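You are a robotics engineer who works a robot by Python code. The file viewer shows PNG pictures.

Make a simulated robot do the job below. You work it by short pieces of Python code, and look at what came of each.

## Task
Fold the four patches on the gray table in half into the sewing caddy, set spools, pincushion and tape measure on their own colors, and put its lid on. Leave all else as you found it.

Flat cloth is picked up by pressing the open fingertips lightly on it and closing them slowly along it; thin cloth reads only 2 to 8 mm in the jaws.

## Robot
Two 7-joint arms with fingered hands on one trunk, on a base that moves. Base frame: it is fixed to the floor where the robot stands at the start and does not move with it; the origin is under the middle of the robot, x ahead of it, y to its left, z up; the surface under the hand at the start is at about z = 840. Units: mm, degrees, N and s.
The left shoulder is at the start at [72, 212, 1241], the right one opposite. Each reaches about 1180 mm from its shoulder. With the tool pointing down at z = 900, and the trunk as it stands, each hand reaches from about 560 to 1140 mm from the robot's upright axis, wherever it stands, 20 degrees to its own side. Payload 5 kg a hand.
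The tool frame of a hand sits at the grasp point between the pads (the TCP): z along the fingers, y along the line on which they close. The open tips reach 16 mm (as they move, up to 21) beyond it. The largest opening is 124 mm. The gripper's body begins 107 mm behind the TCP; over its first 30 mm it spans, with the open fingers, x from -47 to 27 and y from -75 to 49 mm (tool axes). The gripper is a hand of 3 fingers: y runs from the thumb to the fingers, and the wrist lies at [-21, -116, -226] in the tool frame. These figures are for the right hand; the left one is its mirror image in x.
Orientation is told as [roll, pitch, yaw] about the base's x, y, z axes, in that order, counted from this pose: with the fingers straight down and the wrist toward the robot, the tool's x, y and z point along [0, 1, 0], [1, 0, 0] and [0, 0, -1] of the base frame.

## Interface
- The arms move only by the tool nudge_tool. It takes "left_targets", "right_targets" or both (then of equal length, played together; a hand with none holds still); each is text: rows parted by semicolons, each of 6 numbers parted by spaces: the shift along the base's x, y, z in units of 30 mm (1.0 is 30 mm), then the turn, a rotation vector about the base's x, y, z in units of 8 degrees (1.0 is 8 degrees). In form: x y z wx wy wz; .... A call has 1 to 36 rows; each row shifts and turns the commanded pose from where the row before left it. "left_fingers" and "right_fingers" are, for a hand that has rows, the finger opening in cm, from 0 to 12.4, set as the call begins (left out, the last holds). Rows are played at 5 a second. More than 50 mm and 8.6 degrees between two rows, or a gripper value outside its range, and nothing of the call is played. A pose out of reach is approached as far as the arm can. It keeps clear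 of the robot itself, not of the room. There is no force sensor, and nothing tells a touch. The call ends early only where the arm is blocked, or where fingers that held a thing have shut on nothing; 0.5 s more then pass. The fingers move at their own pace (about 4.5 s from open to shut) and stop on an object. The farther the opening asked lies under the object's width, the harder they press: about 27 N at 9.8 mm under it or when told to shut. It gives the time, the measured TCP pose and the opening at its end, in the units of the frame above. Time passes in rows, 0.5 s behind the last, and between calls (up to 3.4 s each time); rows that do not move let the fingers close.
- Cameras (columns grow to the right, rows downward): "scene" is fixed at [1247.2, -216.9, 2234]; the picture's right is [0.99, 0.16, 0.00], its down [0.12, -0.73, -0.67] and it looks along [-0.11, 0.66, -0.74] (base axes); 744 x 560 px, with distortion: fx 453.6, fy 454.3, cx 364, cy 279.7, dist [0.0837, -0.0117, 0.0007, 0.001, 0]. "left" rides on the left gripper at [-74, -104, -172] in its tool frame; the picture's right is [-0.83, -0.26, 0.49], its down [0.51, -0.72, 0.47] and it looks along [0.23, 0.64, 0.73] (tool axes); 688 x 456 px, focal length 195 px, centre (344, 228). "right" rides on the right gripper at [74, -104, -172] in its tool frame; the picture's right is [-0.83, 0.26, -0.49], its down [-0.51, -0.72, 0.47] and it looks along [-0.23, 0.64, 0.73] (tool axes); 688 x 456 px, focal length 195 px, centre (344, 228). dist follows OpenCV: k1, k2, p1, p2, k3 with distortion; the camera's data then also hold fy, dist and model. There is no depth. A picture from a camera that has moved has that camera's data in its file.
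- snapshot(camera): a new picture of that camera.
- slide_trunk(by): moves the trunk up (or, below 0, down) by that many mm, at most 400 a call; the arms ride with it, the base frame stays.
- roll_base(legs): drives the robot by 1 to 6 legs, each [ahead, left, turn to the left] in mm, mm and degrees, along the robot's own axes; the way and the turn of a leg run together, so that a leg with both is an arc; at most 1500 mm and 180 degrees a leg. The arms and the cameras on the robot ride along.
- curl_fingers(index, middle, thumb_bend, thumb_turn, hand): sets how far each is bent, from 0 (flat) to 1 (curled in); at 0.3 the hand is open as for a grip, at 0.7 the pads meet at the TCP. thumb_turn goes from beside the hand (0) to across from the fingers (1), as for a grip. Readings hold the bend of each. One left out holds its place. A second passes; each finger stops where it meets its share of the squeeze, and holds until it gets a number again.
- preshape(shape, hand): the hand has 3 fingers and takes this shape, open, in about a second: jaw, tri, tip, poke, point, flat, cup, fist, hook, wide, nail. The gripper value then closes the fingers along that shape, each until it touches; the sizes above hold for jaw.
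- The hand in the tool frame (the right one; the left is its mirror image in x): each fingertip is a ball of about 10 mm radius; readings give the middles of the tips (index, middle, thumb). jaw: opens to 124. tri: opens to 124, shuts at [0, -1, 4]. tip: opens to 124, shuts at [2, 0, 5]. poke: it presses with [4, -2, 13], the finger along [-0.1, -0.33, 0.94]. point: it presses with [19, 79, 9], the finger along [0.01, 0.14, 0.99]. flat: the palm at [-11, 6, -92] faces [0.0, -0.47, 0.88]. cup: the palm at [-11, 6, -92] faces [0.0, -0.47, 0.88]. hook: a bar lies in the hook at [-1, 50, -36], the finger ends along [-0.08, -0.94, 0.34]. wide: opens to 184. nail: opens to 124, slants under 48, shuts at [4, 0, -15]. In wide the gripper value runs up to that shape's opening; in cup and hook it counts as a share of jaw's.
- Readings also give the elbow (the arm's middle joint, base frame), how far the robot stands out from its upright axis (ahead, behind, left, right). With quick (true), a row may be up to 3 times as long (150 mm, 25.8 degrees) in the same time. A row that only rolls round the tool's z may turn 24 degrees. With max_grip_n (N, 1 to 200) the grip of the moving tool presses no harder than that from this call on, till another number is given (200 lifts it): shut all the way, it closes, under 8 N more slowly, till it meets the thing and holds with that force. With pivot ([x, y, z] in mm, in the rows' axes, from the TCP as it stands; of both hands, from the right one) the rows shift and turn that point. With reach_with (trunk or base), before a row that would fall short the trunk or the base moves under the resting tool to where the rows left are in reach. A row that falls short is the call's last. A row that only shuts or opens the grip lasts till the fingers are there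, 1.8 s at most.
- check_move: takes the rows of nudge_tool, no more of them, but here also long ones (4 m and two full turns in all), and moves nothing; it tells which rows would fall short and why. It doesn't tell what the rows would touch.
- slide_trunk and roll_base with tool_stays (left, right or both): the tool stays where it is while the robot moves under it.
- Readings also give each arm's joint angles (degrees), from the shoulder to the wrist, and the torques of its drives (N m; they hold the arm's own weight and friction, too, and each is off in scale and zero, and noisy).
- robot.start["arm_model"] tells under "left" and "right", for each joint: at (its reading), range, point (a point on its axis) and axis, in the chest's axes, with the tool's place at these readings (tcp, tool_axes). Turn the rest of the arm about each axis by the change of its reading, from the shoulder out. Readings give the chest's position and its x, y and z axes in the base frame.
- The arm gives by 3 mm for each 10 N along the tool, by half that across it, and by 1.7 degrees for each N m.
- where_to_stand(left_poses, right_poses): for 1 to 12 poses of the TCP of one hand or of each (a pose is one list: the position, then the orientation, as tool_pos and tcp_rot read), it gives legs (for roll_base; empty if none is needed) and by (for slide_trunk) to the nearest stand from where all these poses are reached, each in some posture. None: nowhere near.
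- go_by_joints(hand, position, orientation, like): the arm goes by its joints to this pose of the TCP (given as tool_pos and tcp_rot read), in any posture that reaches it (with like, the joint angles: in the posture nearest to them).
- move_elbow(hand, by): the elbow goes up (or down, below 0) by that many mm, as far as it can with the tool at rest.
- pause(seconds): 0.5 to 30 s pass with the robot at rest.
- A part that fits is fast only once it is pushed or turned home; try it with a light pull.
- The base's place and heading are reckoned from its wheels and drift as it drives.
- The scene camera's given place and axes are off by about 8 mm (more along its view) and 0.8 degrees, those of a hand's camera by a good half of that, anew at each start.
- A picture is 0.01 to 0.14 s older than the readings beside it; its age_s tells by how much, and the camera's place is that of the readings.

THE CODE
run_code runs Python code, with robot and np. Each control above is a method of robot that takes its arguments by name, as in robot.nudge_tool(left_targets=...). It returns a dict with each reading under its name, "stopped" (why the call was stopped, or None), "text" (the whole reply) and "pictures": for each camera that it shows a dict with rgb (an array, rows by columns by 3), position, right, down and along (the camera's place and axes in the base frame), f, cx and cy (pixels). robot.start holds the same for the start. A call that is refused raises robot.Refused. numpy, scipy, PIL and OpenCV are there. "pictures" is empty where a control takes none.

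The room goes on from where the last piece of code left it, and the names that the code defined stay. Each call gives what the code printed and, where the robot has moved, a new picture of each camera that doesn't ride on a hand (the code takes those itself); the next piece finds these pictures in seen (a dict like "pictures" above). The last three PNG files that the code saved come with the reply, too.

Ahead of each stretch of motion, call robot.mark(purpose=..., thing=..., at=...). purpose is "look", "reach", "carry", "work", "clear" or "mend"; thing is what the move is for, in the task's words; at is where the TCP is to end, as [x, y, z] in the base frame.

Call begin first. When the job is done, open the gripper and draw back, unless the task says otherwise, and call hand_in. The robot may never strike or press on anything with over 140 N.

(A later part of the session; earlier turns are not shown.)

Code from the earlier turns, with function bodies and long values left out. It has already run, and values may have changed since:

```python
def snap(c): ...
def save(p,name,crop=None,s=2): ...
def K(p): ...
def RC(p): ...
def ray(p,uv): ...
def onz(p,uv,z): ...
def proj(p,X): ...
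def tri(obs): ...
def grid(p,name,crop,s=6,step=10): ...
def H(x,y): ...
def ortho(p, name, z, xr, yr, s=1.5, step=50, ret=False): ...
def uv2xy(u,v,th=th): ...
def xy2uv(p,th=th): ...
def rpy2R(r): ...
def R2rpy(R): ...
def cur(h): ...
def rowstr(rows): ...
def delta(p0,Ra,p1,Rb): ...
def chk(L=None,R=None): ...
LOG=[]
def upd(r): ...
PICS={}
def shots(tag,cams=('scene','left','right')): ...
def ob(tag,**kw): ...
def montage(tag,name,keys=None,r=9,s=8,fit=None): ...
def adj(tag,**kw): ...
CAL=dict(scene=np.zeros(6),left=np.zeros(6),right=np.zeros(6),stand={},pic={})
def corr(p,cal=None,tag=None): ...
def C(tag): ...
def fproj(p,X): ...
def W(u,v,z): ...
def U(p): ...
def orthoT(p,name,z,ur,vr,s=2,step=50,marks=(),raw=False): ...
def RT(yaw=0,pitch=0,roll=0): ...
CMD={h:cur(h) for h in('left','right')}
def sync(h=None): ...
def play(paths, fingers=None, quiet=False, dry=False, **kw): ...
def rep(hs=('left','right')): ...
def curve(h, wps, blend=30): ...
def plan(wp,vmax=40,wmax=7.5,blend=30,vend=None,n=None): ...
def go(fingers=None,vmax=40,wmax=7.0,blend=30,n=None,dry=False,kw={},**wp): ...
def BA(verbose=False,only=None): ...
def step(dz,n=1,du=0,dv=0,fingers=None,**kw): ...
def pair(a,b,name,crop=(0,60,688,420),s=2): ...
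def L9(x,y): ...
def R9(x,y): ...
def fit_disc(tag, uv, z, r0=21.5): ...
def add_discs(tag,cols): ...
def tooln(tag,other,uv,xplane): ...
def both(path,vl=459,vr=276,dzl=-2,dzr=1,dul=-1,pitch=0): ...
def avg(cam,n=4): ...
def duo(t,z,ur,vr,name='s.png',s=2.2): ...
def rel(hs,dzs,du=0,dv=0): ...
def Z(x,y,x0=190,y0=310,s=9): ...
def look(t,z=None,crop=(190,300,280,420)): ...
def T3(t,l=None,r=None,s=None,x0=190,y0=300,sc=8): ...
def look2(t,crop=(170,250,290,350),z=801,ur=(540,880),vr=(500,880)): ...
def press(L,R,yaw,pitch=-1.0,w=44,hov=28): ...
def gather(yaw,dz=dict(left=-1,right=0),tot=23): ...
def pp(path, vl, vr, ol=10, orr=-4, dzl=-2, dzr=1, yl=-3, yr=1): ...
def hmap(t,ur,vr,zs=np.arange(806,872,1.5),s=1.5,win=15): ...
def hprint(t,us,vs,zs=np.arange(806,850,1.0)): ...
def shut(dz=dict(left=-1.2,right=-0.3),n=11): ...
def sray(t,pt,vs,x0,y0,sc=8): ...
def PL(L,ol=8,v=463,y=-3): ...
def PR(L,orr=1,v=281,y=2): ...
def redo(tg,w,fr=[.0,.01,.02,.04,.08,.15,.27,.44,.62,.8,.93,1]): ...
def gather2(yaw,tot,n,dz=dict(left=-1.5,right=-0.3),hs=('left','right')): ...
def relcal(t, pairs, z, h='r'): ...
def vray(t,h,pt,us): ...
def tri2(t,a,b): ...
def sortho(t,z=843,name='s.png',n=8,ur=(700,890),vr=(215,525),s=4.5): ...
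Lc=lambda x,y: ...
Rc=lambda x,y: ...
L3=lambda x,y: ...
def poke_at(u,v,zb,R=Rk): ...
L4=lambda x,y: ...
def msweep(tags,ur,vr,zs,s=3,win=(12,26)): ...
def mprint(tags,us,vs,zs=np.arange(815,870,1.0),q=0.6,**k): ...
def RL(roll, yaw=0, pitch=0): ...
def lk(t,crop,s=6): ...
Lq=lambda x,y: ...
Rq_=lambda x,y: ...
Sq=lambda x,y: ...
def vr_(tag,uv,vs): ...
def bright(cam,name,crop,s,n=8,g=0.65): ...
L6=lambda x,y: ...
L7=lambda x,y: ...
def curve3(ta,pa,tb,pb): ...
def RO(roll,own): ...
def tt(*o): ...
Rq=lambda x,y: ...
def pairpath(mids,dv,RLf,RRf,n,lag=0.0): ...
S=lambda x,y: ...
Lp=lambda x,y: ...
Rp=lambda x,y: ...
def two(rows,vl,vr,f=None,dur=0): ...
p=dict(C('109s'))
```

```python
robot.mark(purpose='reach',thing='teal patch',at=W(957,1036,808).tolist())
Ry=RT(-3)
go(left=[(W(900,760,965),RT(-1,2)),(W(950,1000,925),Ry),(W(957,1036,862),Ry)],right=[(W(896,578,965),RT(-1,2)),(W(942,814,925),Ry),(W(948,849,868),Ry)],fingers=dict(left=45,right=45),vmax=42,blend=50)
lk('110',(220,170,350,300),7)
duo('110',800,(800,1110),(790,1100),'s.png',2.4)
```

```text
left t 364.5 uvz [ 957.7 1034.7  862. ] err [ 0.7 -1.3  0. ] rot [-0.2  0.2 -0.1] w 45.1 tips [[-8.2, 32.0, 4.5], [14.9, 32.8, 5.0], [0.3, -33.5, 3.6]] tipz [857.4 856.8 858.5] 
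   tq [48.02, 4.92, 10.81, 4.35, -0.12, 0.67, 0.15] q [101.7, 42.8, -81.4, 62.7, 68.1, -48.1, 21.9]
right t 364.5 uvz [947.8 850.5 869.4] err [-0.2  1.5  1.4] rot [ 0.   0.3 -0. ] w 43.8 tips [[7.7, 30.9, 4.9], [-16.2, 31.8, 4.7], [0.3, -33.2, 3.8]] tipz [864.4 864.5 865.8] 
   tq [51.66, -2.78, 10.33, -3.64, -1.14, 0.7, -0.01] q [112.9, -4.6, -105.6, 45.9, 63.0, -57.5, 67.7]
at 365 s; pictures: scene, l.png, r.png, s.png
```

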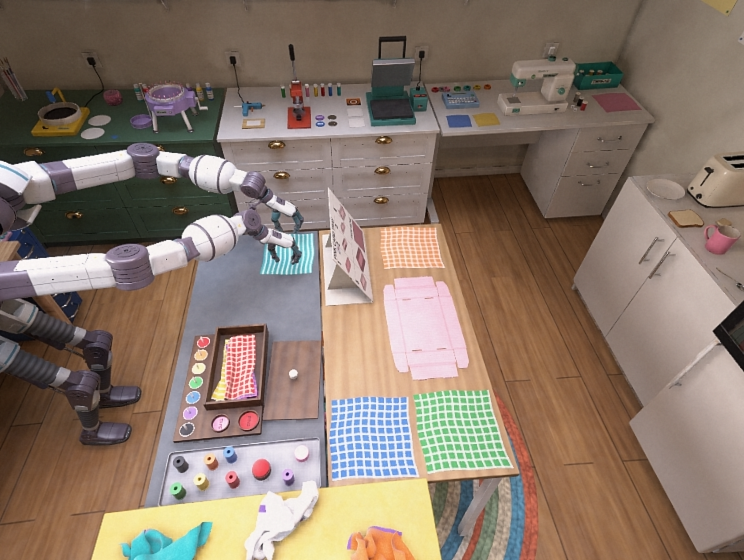

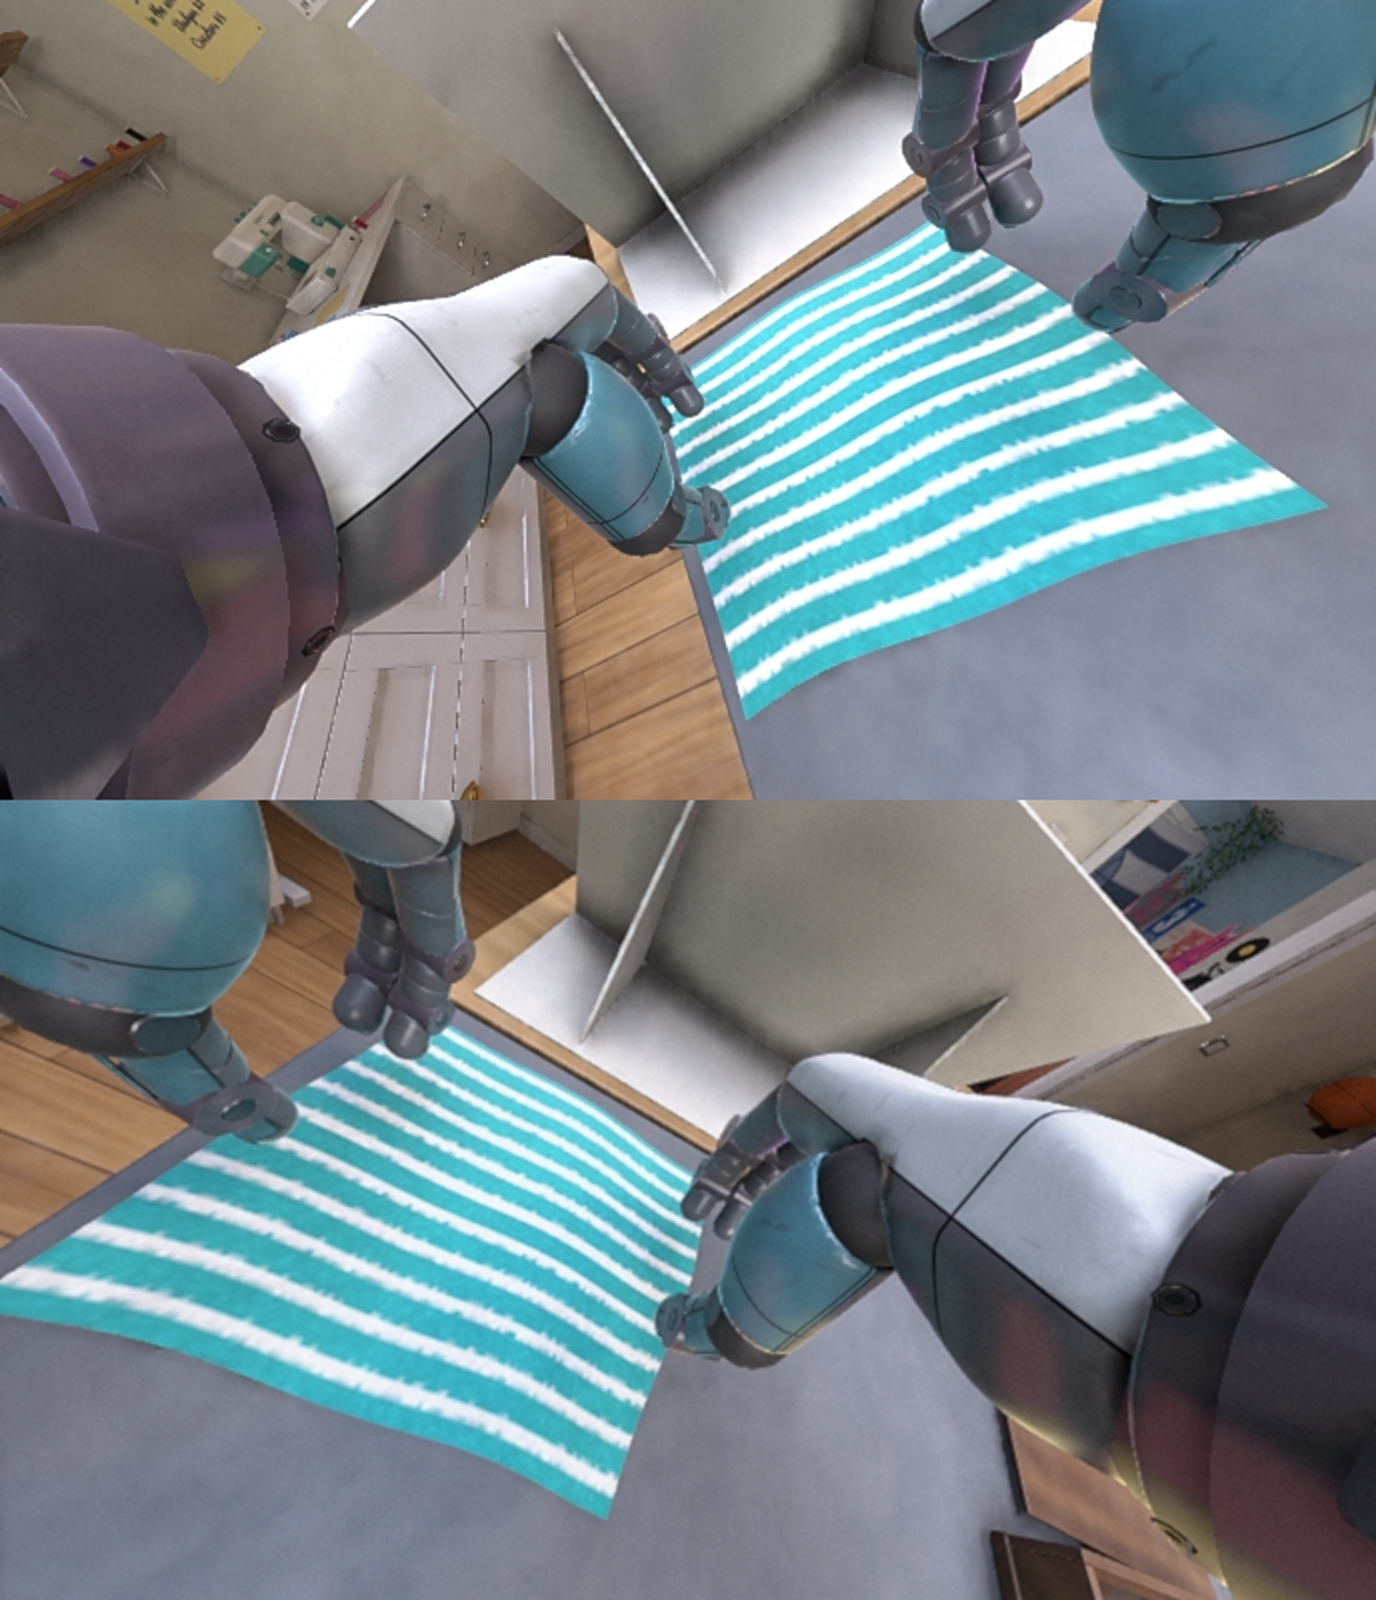

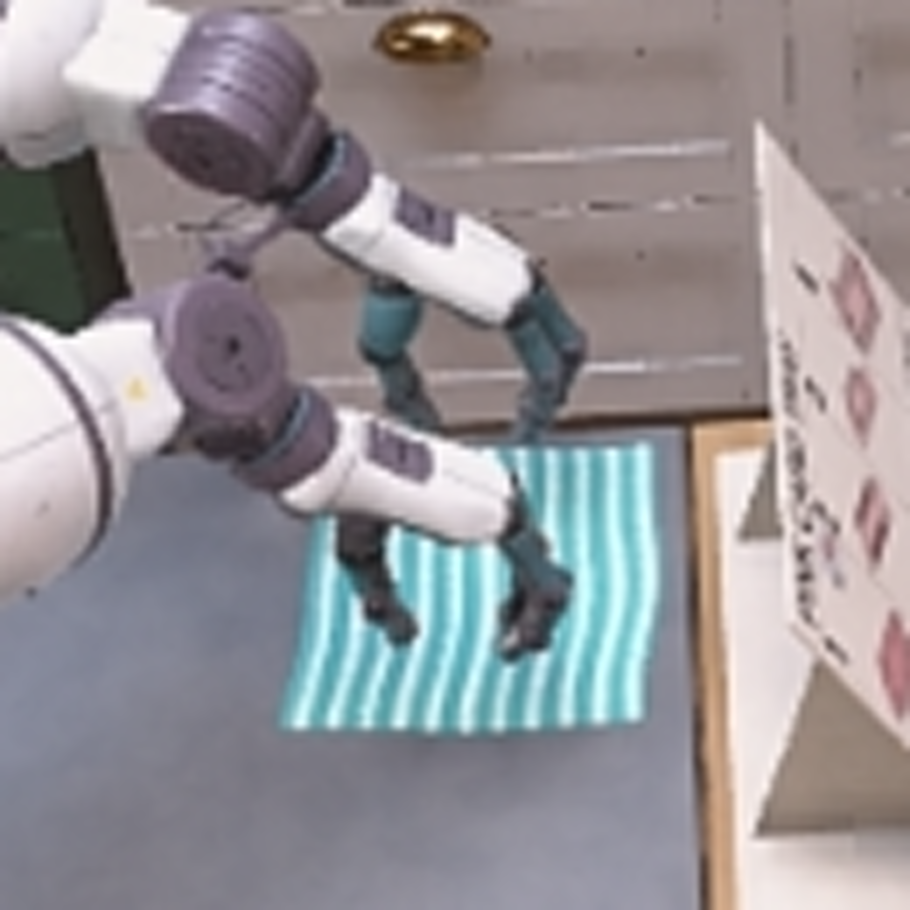

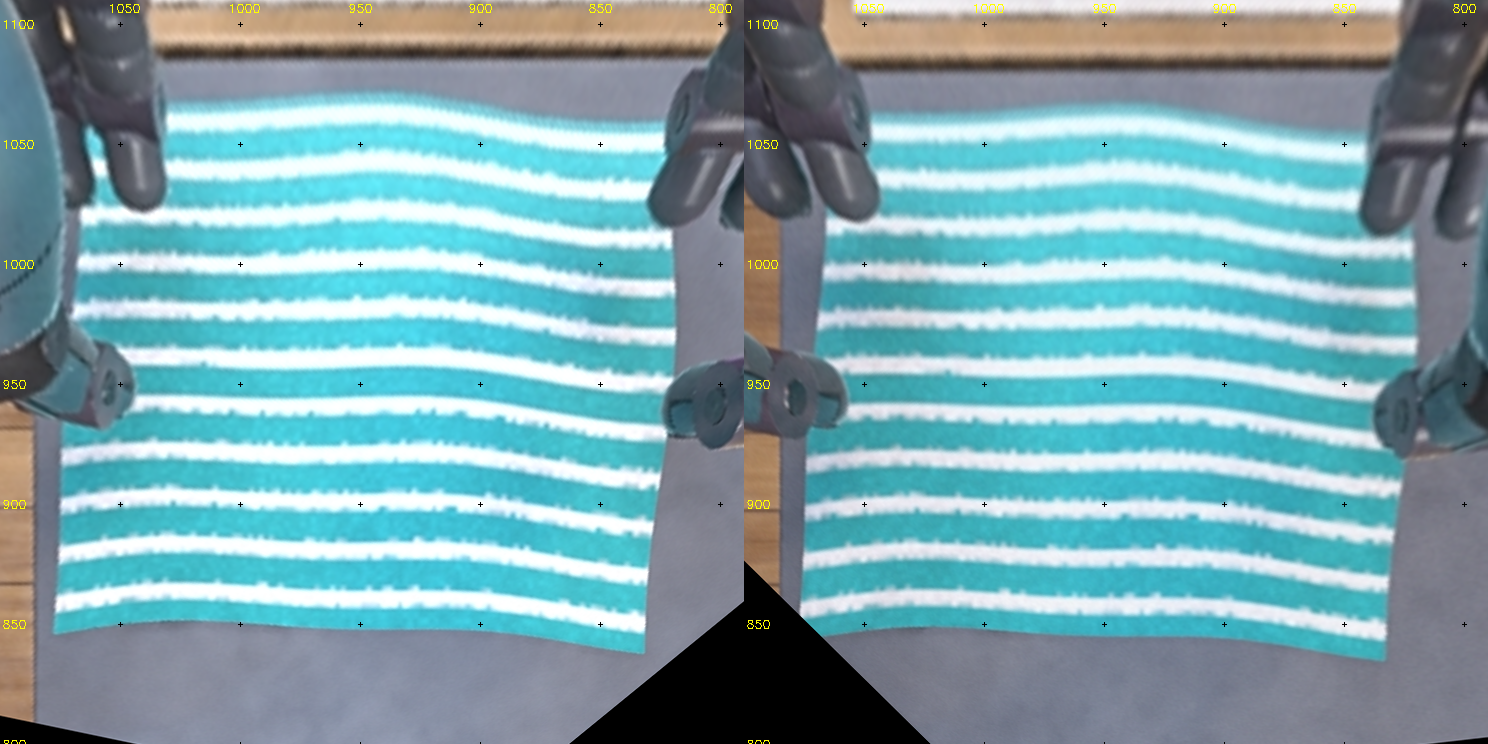

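```python
print({h:np.round(CAL['pic']['9'+h],2) for h in 'lr'})
for h in 'lr':print(U(C('110'+h)['position'])-U(PICS['110'+h]['position']))
for l in LOG[-400:]:
    if 800<l[4][0][2]<824 and l[2]>30: print(l[0],l[1],l[2],np.round(U(l[4][0]),1),np.round(U(l[5][0]),1))
```

```text
{'l': array([ 1.6,  0.4,  2. , -0.1, -0.1, -0. ]), 'r': array([-0.3, -0.3, -0.7,  0.1,  0. , -0.2])}
[-0.7  3.5  6.7]
[ 2.2 -1.7 -7.9]
left 10.8 50.0 [710.5 765.6 817.4] [709.5 767.  817. ]
right 10.8 50.0 [698.1 578.6 821.6] [698. 579. 821.]
left 11.2 50.0 [710.  765.5 816.9] [709.5 767.  814. ]
right 11.2 50.8 [697.6 578.5 821.4] [698. 579. 818.]
left 20.3 59.8 [721.  757.9 815.6] [720. 758. 813.]
left 85.7 41.3 [723.8 699.7 814.1] [724.  700.  811.5]
right 102.0 42.3 [696.  591.1 819.5] [696. 591. 816.]
left 125.6 43.4 [739.3 765.3 813.9] [740.  765.  810.5]
right 125.6 41.6 [733.2 582.2 819.5] [736. 582. 815.]
left 150.5 44.8 [950.6 766.9 814.4] [951.4 768.  811. ]
right 150.5 44.8 [952.6 580.6 819.9] [954.2 583.  816. ]
left 159.4 46.5 [946.1 759.2 814.5] [947.  761.  807.5]
left 197.3 45.8 [ 712.5 1037.5  813.9] [ 714.5 1039.   808. ]
right 197.3 46.9 [711.2 850.9 819.7] [713.  853.  814.5]
left 207.2 55.6 [ 717.8 1035.9  813.7] [ 720.5 1037.   808.5]
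right 207.2 56.7 [726.7 852.5 819.8] [728.5 854.  815. ]
right 214.8 46.2 [742.7 858.2 820.1] [742.5 858.  817. ]
at 365 s; pictures: none, as the robot has not moved
```

```python
go(left=[(W(958,1036,808),Ry)],right=[(W(947,849,816),Ry)],vmax=14)
robot.mark(purpose='work',thing='teal patch',at=W(981,1035,807).tolist())
gather2(-3,23,9)
lk('111',(220,170,350,300),7)
```

```text
left t 366.2 uvz [ 958.7 1034.9  814. ] err [ 0.7 -1.1  6. ] rot [-0.1 -0.   0. ] w 46.5 tips [[-8.2, 32.0, 4.5], [15.2, 33.5, 3.7], [0.4, -34.0, 2.8]] tipz [809.5 810.3 811.2] 
   tq [38.59, 4.64, 6.09, 4.8, 0.33, -0.38, 0.13] q [98.7, 41.0, -81.8, 59.3, 67.5, -44.3, 21.2]
right t 366.2 uvz [946.  849.8 819.5] err [-1.   0.8  3.5] rot [ 0.2  0.1 -0. ] w 44.1 tips [[7.7, 30.9, 4.9], [-16.2, 31.8, 4.7], [0.3, -33.2, 3.8]] tipz [814.6 814.7 815.8] 
   tq [49.57, -5.56, 9.98, 0.63, -0.78, 0.62, 0.07] q [104.7, -5.2, -95.0, 42.5, 50.8, -58.4, 65.0]
left t 368.9 uvz [ 979.9 1033.9  812.4] err [-1.5 -0.9  5.9] rot [-0.3  0.5 -0.1] w 10.1 tips [[-8.3, -4.6, 0.9], [14.6, 0.6, 1.5], [-0.3, -21.4, 0.9]] tipz [811.6 810.8 811.7] 
   tq [43.35, 4.85, 7.13, 2.53, -0.5, 1.0, 0.14] q [99.0, 37.1, -80.7, 52.2, 70.1, -44.4, 16.3]
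right t 368.9 uvz [967.9 850.6 819.4] err [-2.4  2.8  3.7] rot [0.2 0.4 0.1] w 0.0 tips [[8.3, 1.6, 4.0], [-15.6, 4.0, 4.1], [-1.4, -9.9, 4.4]] tipz [815.4 815.2 815. ] 
   tq [49.67, -2.41, 6.48, -0.66, -1.31, 0.35, -0.01] q [104.1, -9.4, -93.1, 32.2, 52.9, -55.3, 58.5]
at 369 s; pictures: scene, l.png, r.png
```

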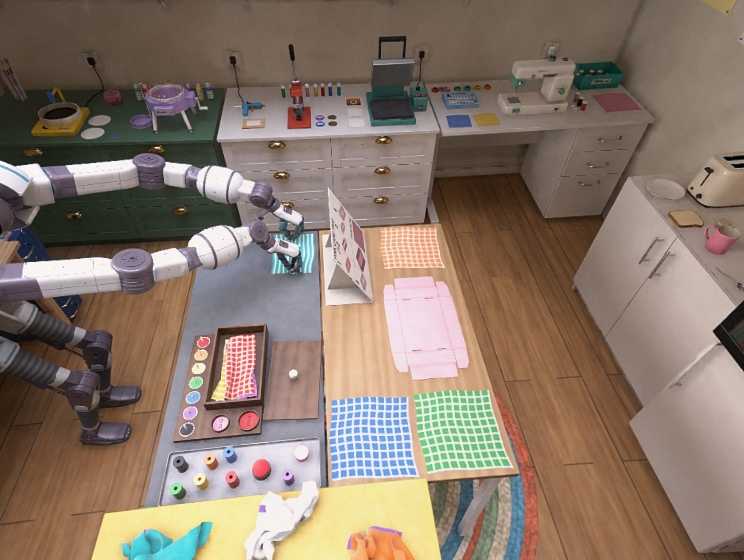

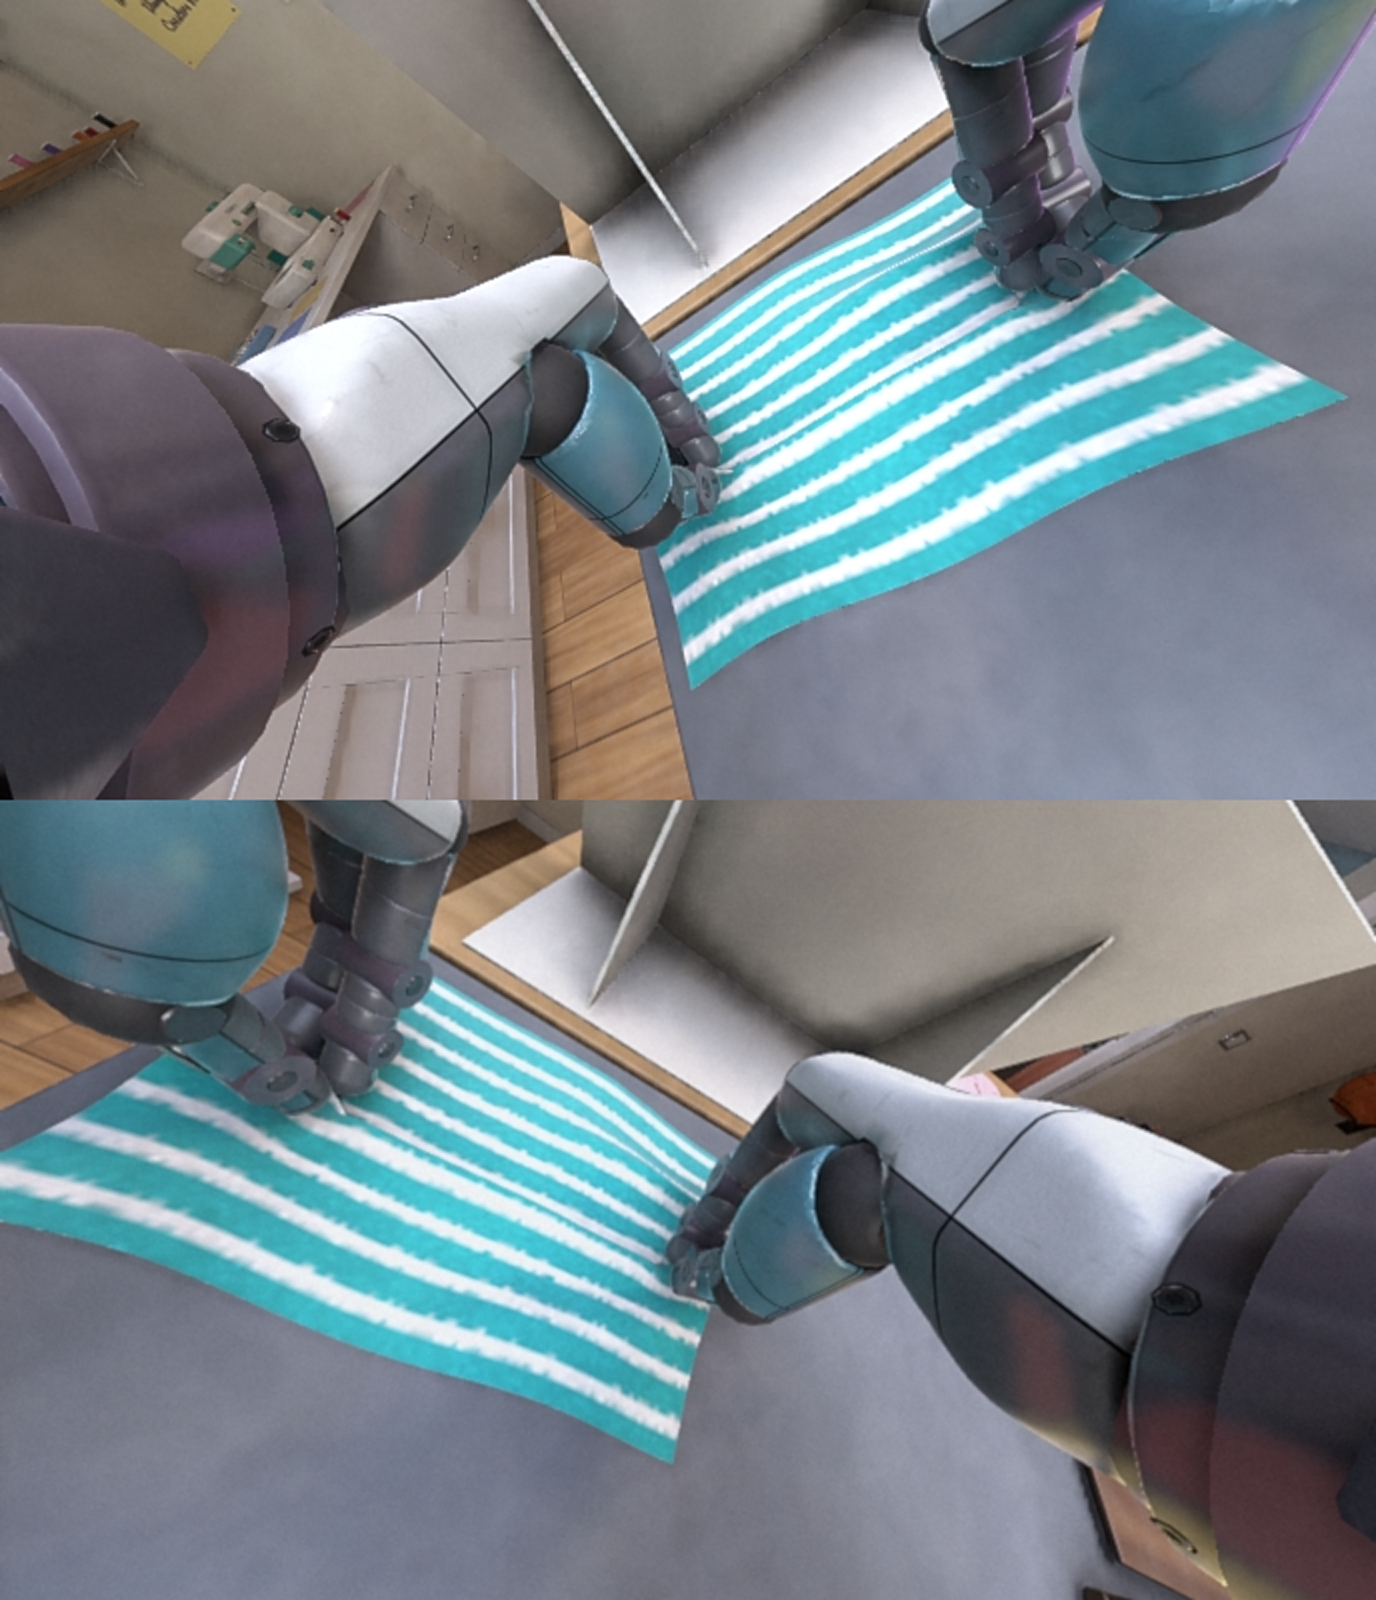

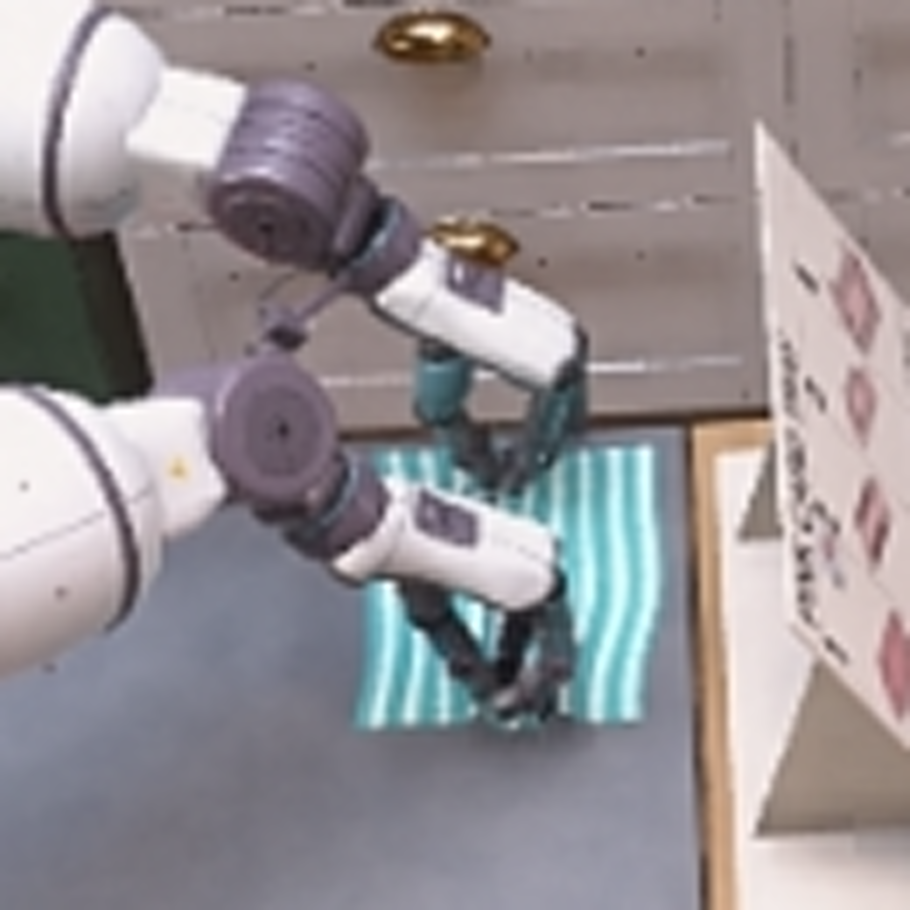

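```python
robot.mark(purpose='carry',thing='teal patch',at=W(965,1033,870).tolist())
pl=U(CMD['left'][0]);pr=U(CMD['right'][0])
zs=[(811,818),(814,820),(817,823),(823,829),(833,839),(847,853),(858,864),(862,868)]
dul=[-1,-2,-3,-4,-6,-8,-9,-9]
play({'left':[(W(pl[0]+d,pl[1],a),Ry) for (a,b),d in zip(zs,dul)],'right':[(W(pr[0]+d*.7,pr[1]+1,b),Ry) for (a,b),d in zip(zs,dul)]})
lk('112',(220,170,350,300),7)
```

```text
left t 371.7 uvz [ 973.5 1034.1  862.1] err [ 1.1 -0.6  0.1] rot [-0.2  0.2  0. ] w 0.0 tips [[-8.4, -2.7, 3.1], [13.2, -2.1, 3.3], [0.4, -14.6, 1.3]] tipz [859.  858.8 860.8] 
   tq [49.49, 4.86, 10.45, 4.31, -0.03, 0.56, 0.19] q [102.3, 40.6, -81.4, 58.6, 69.5, -47.8, 19.6]
right t 371.7 uvz [964.4 849.6 869.3] err [0.3 0.8 1.3] rot [ 0.2  0.2 -0. ] w 0.0 tips [[8.3, 1.6, 4.0], [-15.6, 4.0, 4.1], [-1.4, -9.9, 4.4]] tipz [865.3 865.1 864.9] 
   tq [51.71, -4.45, 9.53, -0.6, -0.91, 0.57, -0.07] q [107.9, -6.0, -93.2, 40.3, 53.9, -60.1, 61.1]
at 372 s; pictures: scene, l.png, r.png
```

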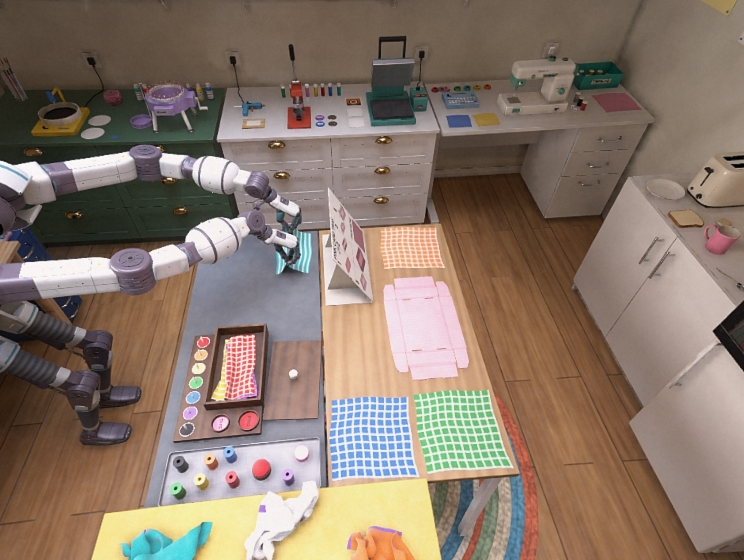

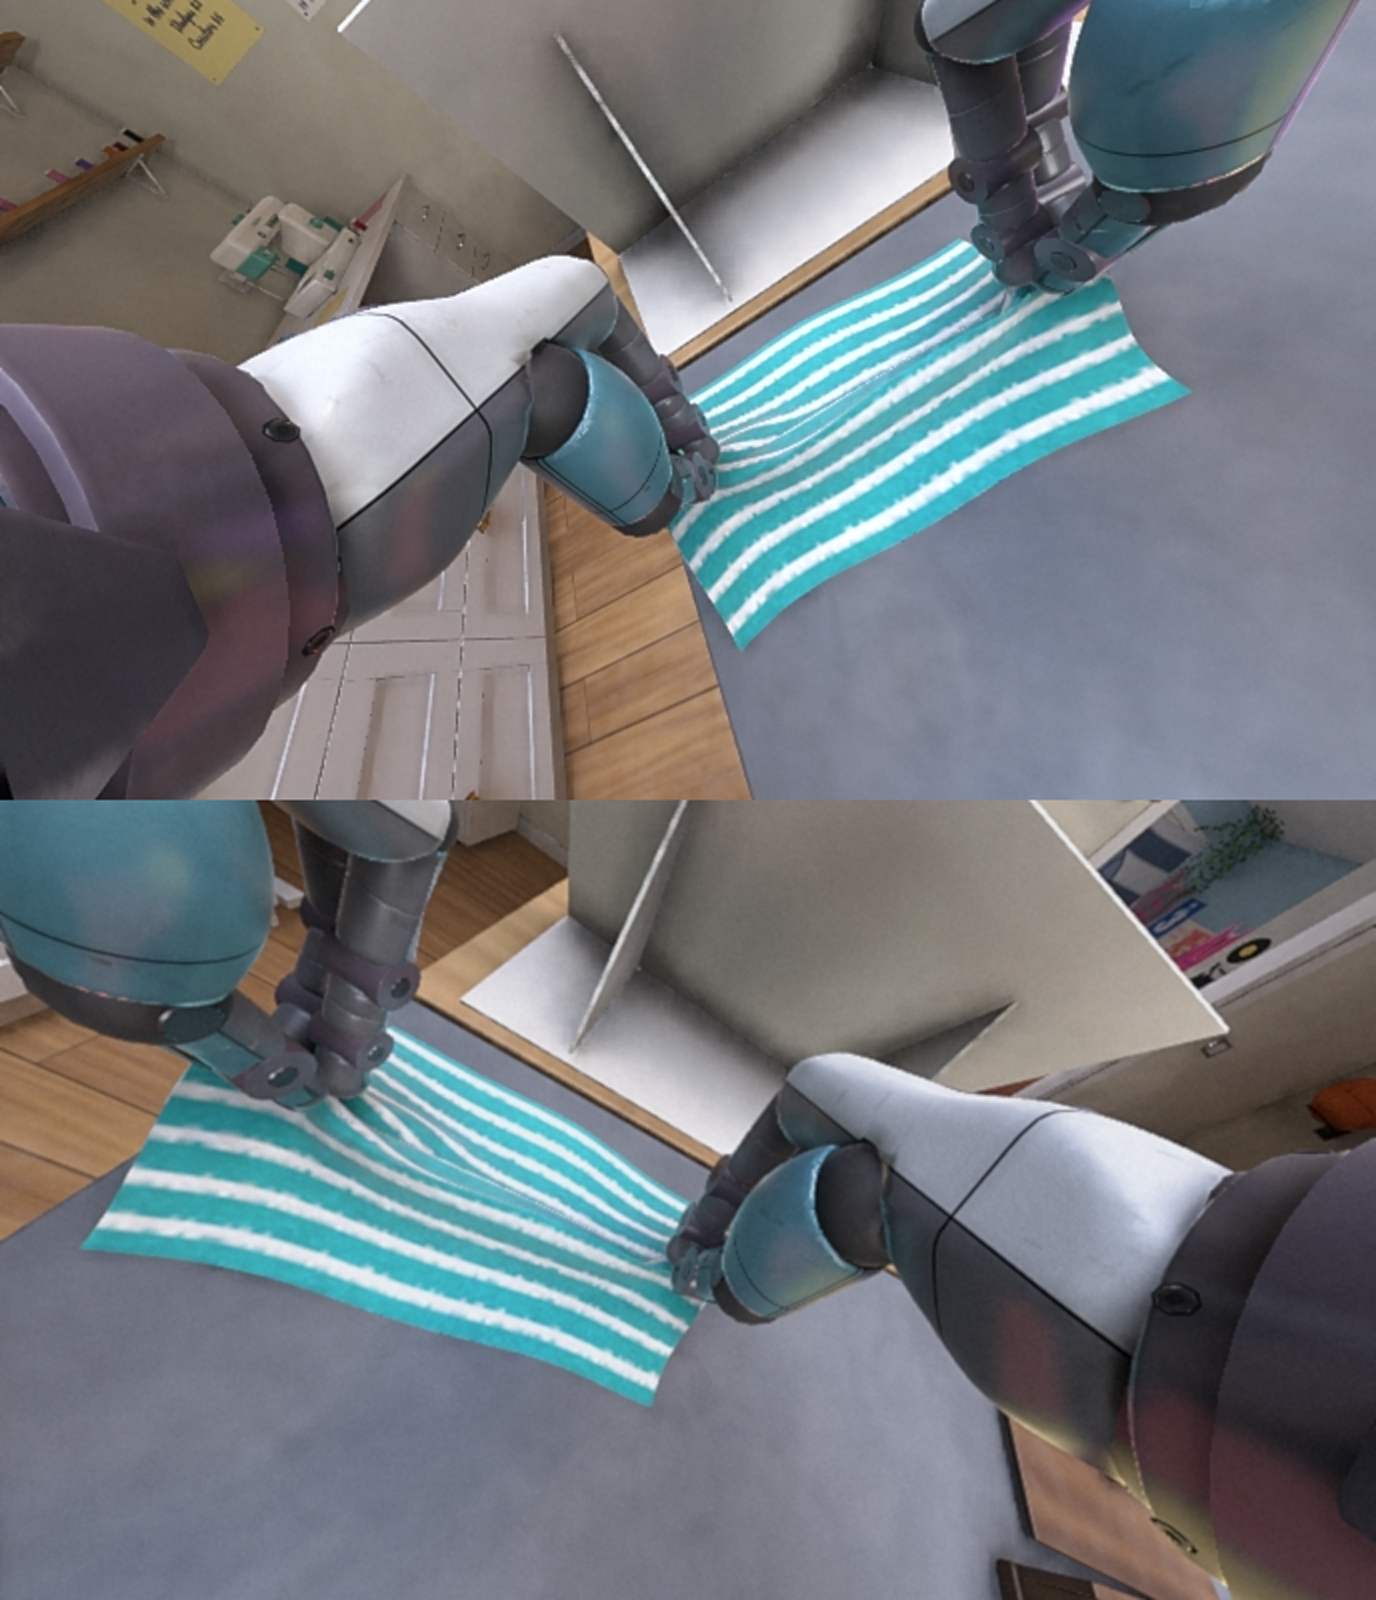

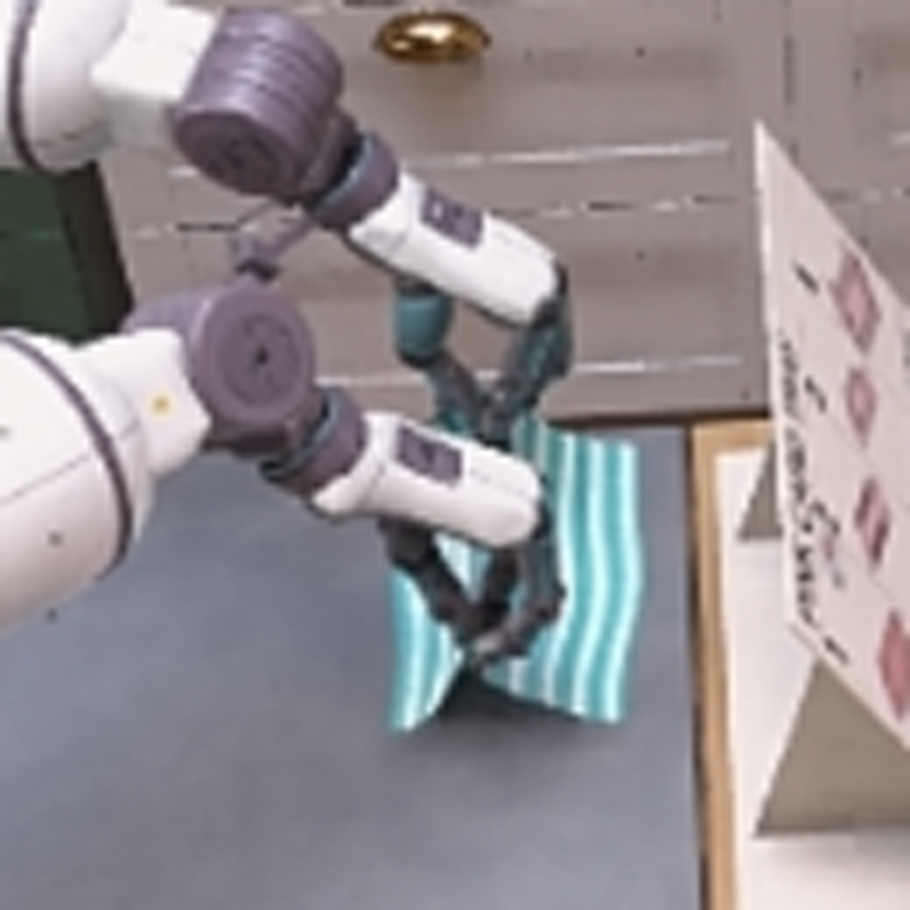

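```python
bright('left','l.png',(320,140,600,370),5)
bright('right','r.png',(40,140,370,350),4)
duo('112',800,(860,1090),(790,1100),'s.png',2.4)
```

```text
at 372 s; pictures: l.png, r.png, s.png
```

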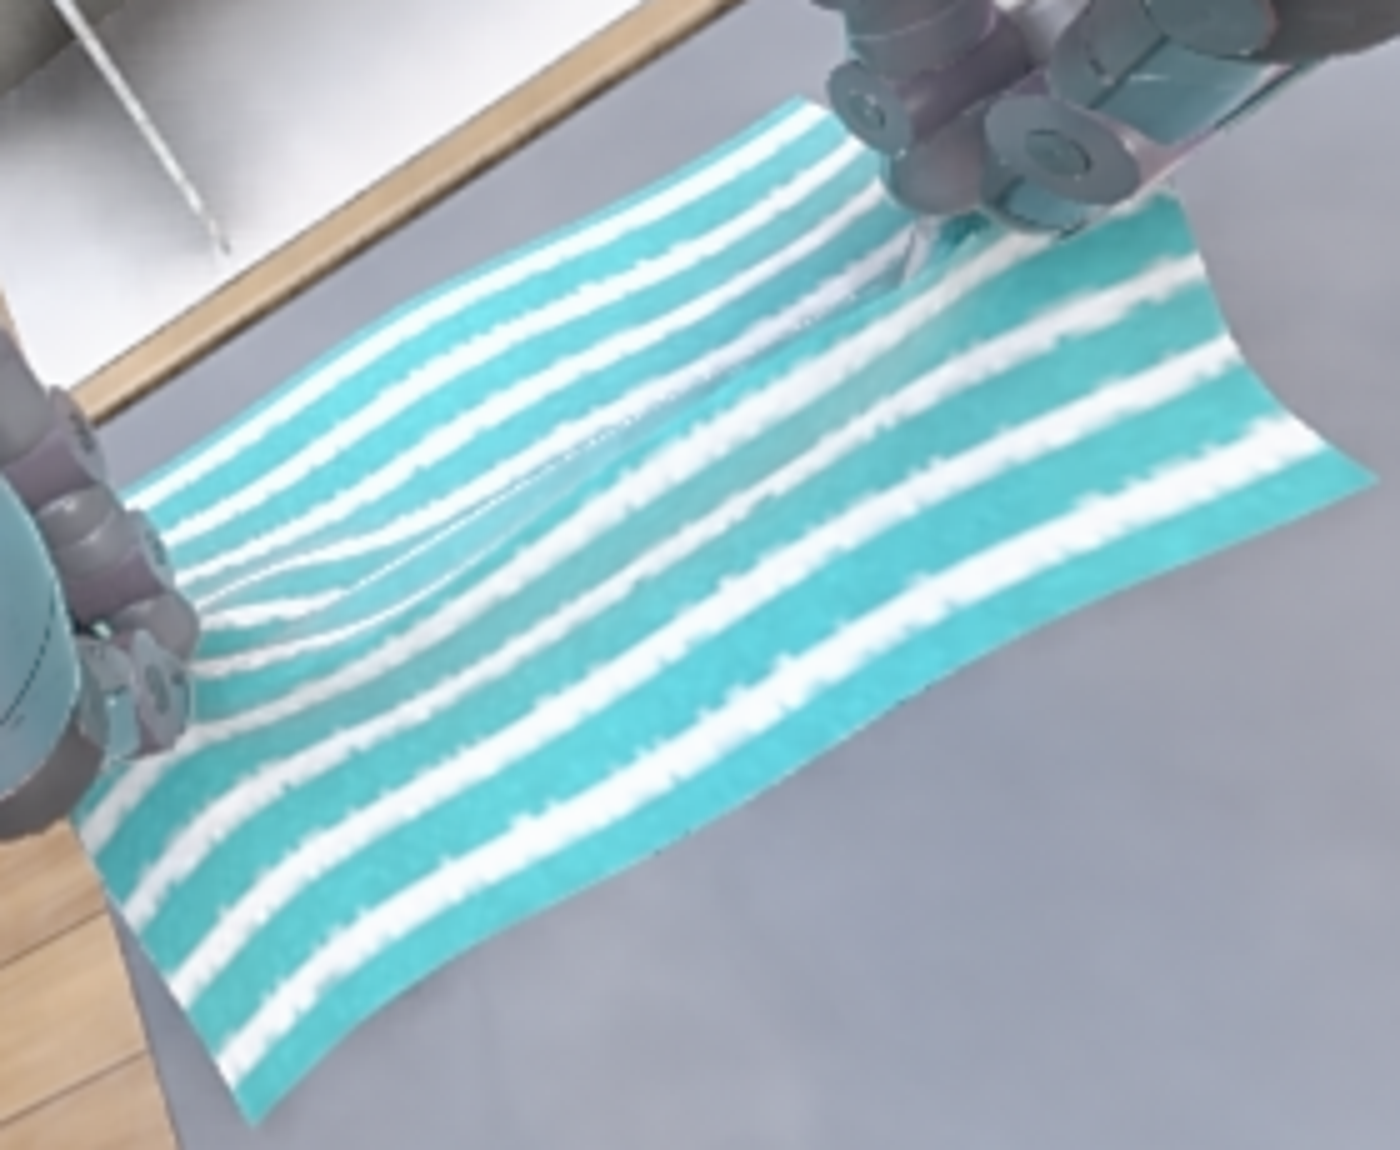

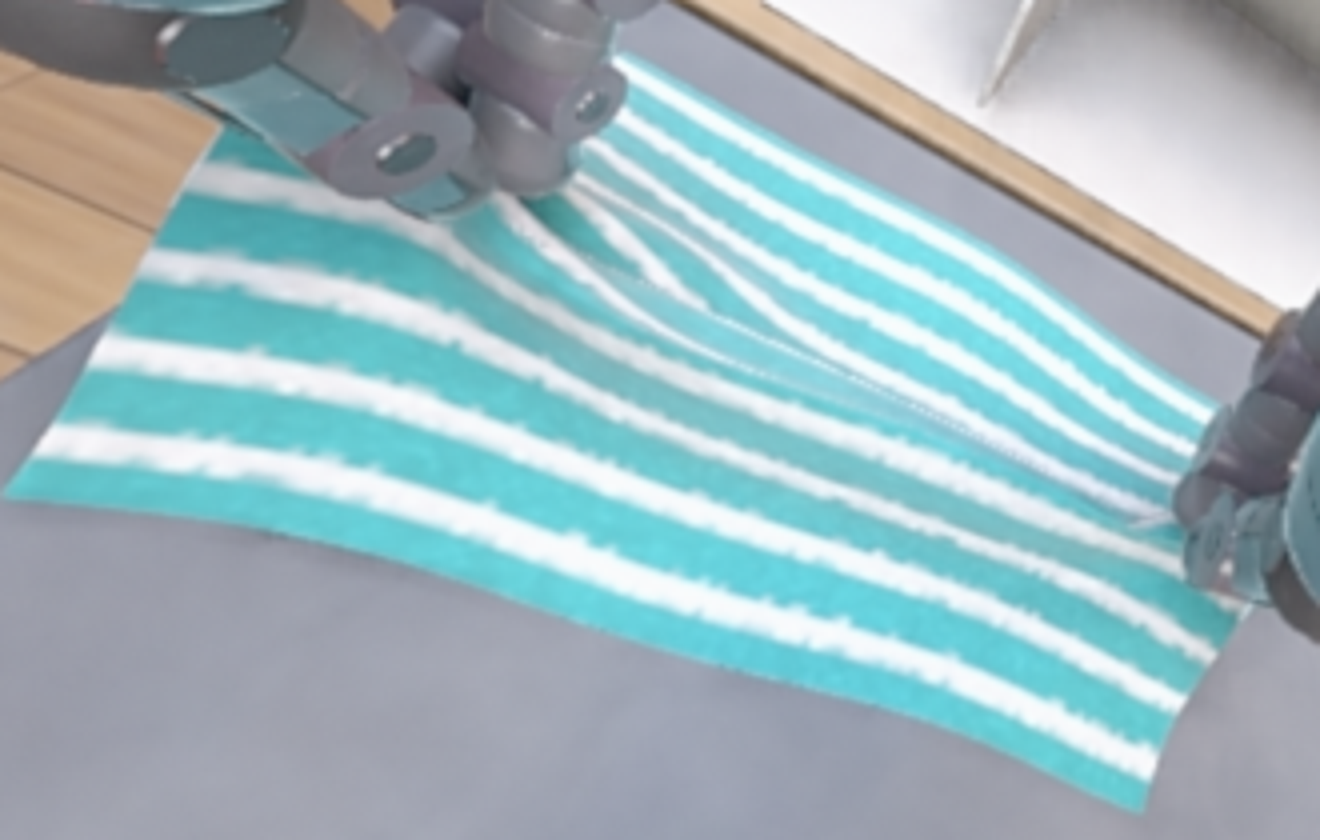

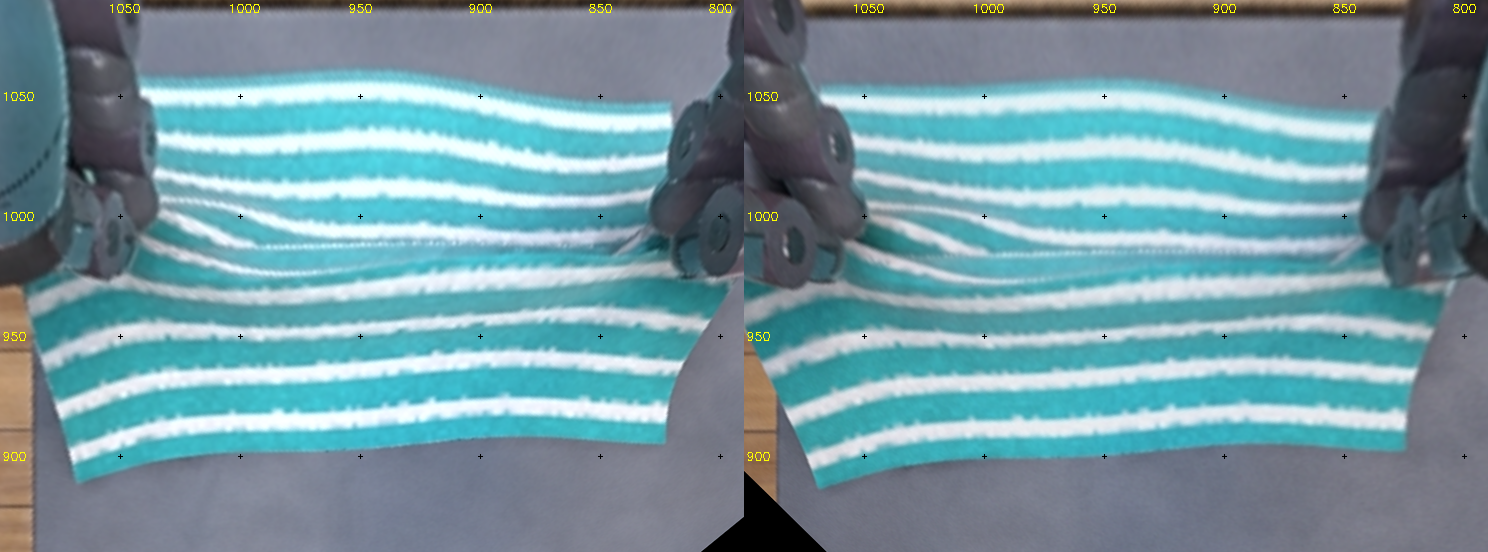

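```python
robot.mark(purpose='carry',thing='teal patch',at=W(760,464,990).tolist())
Lw=[(W(968,1032,925),Ry),(W(945,980,1000),Ry),(W(790,540,1005),RT()),(W(762,464,990),RT())]
Rw=[(W(960,846,930),Ry),(W(937,794,1004),Ry),(W(791,353,1008),RT()),(W(763,277,993),RT())]
go(left=Lw,right=Rw,vmax=32,blend=50)
lk('113',(180,250,290,420),7)
```

```text
left t 377.6 uvz [762.4 463.5 989.8] err [ 0.4 -0.5 -0.2] rot [-0.1  0.3 -0.1] w 0.0 tips [[-8.4, -2.7, 3.1], [13.2, -2.1, 3.3], [0.4, -14.6, 1.3]] tipz [986.7 986.5 988.6] 
   tq [47.13, -1.85, 13.36, 3.35, -1.08, -0.1, 0.23] q [111.5, 8.6, -86.2, 88.9, 48.3, -86.1, 79.9]
right t 377.6 uvz [762.4 276.8 994.1] err [-0.6 -0.2  1.1] rot [0.  0.3 0.2] w 0.0 tips [[8.3, 1.6, 4.0], [-15.6, 4.0, 4.1], [-1.4, -9.9, 4.4]] tipz [990.1 990.  989.7] 
   tq [32.28, 0.63, 18.53, -1.21, -0.63, 1.15, -0.09] q [114.2, 68.3, -89.1, 104.5, 64.5, -59.9, 43.2]
at 378 s; pictures: scene, l.png, r.png
```

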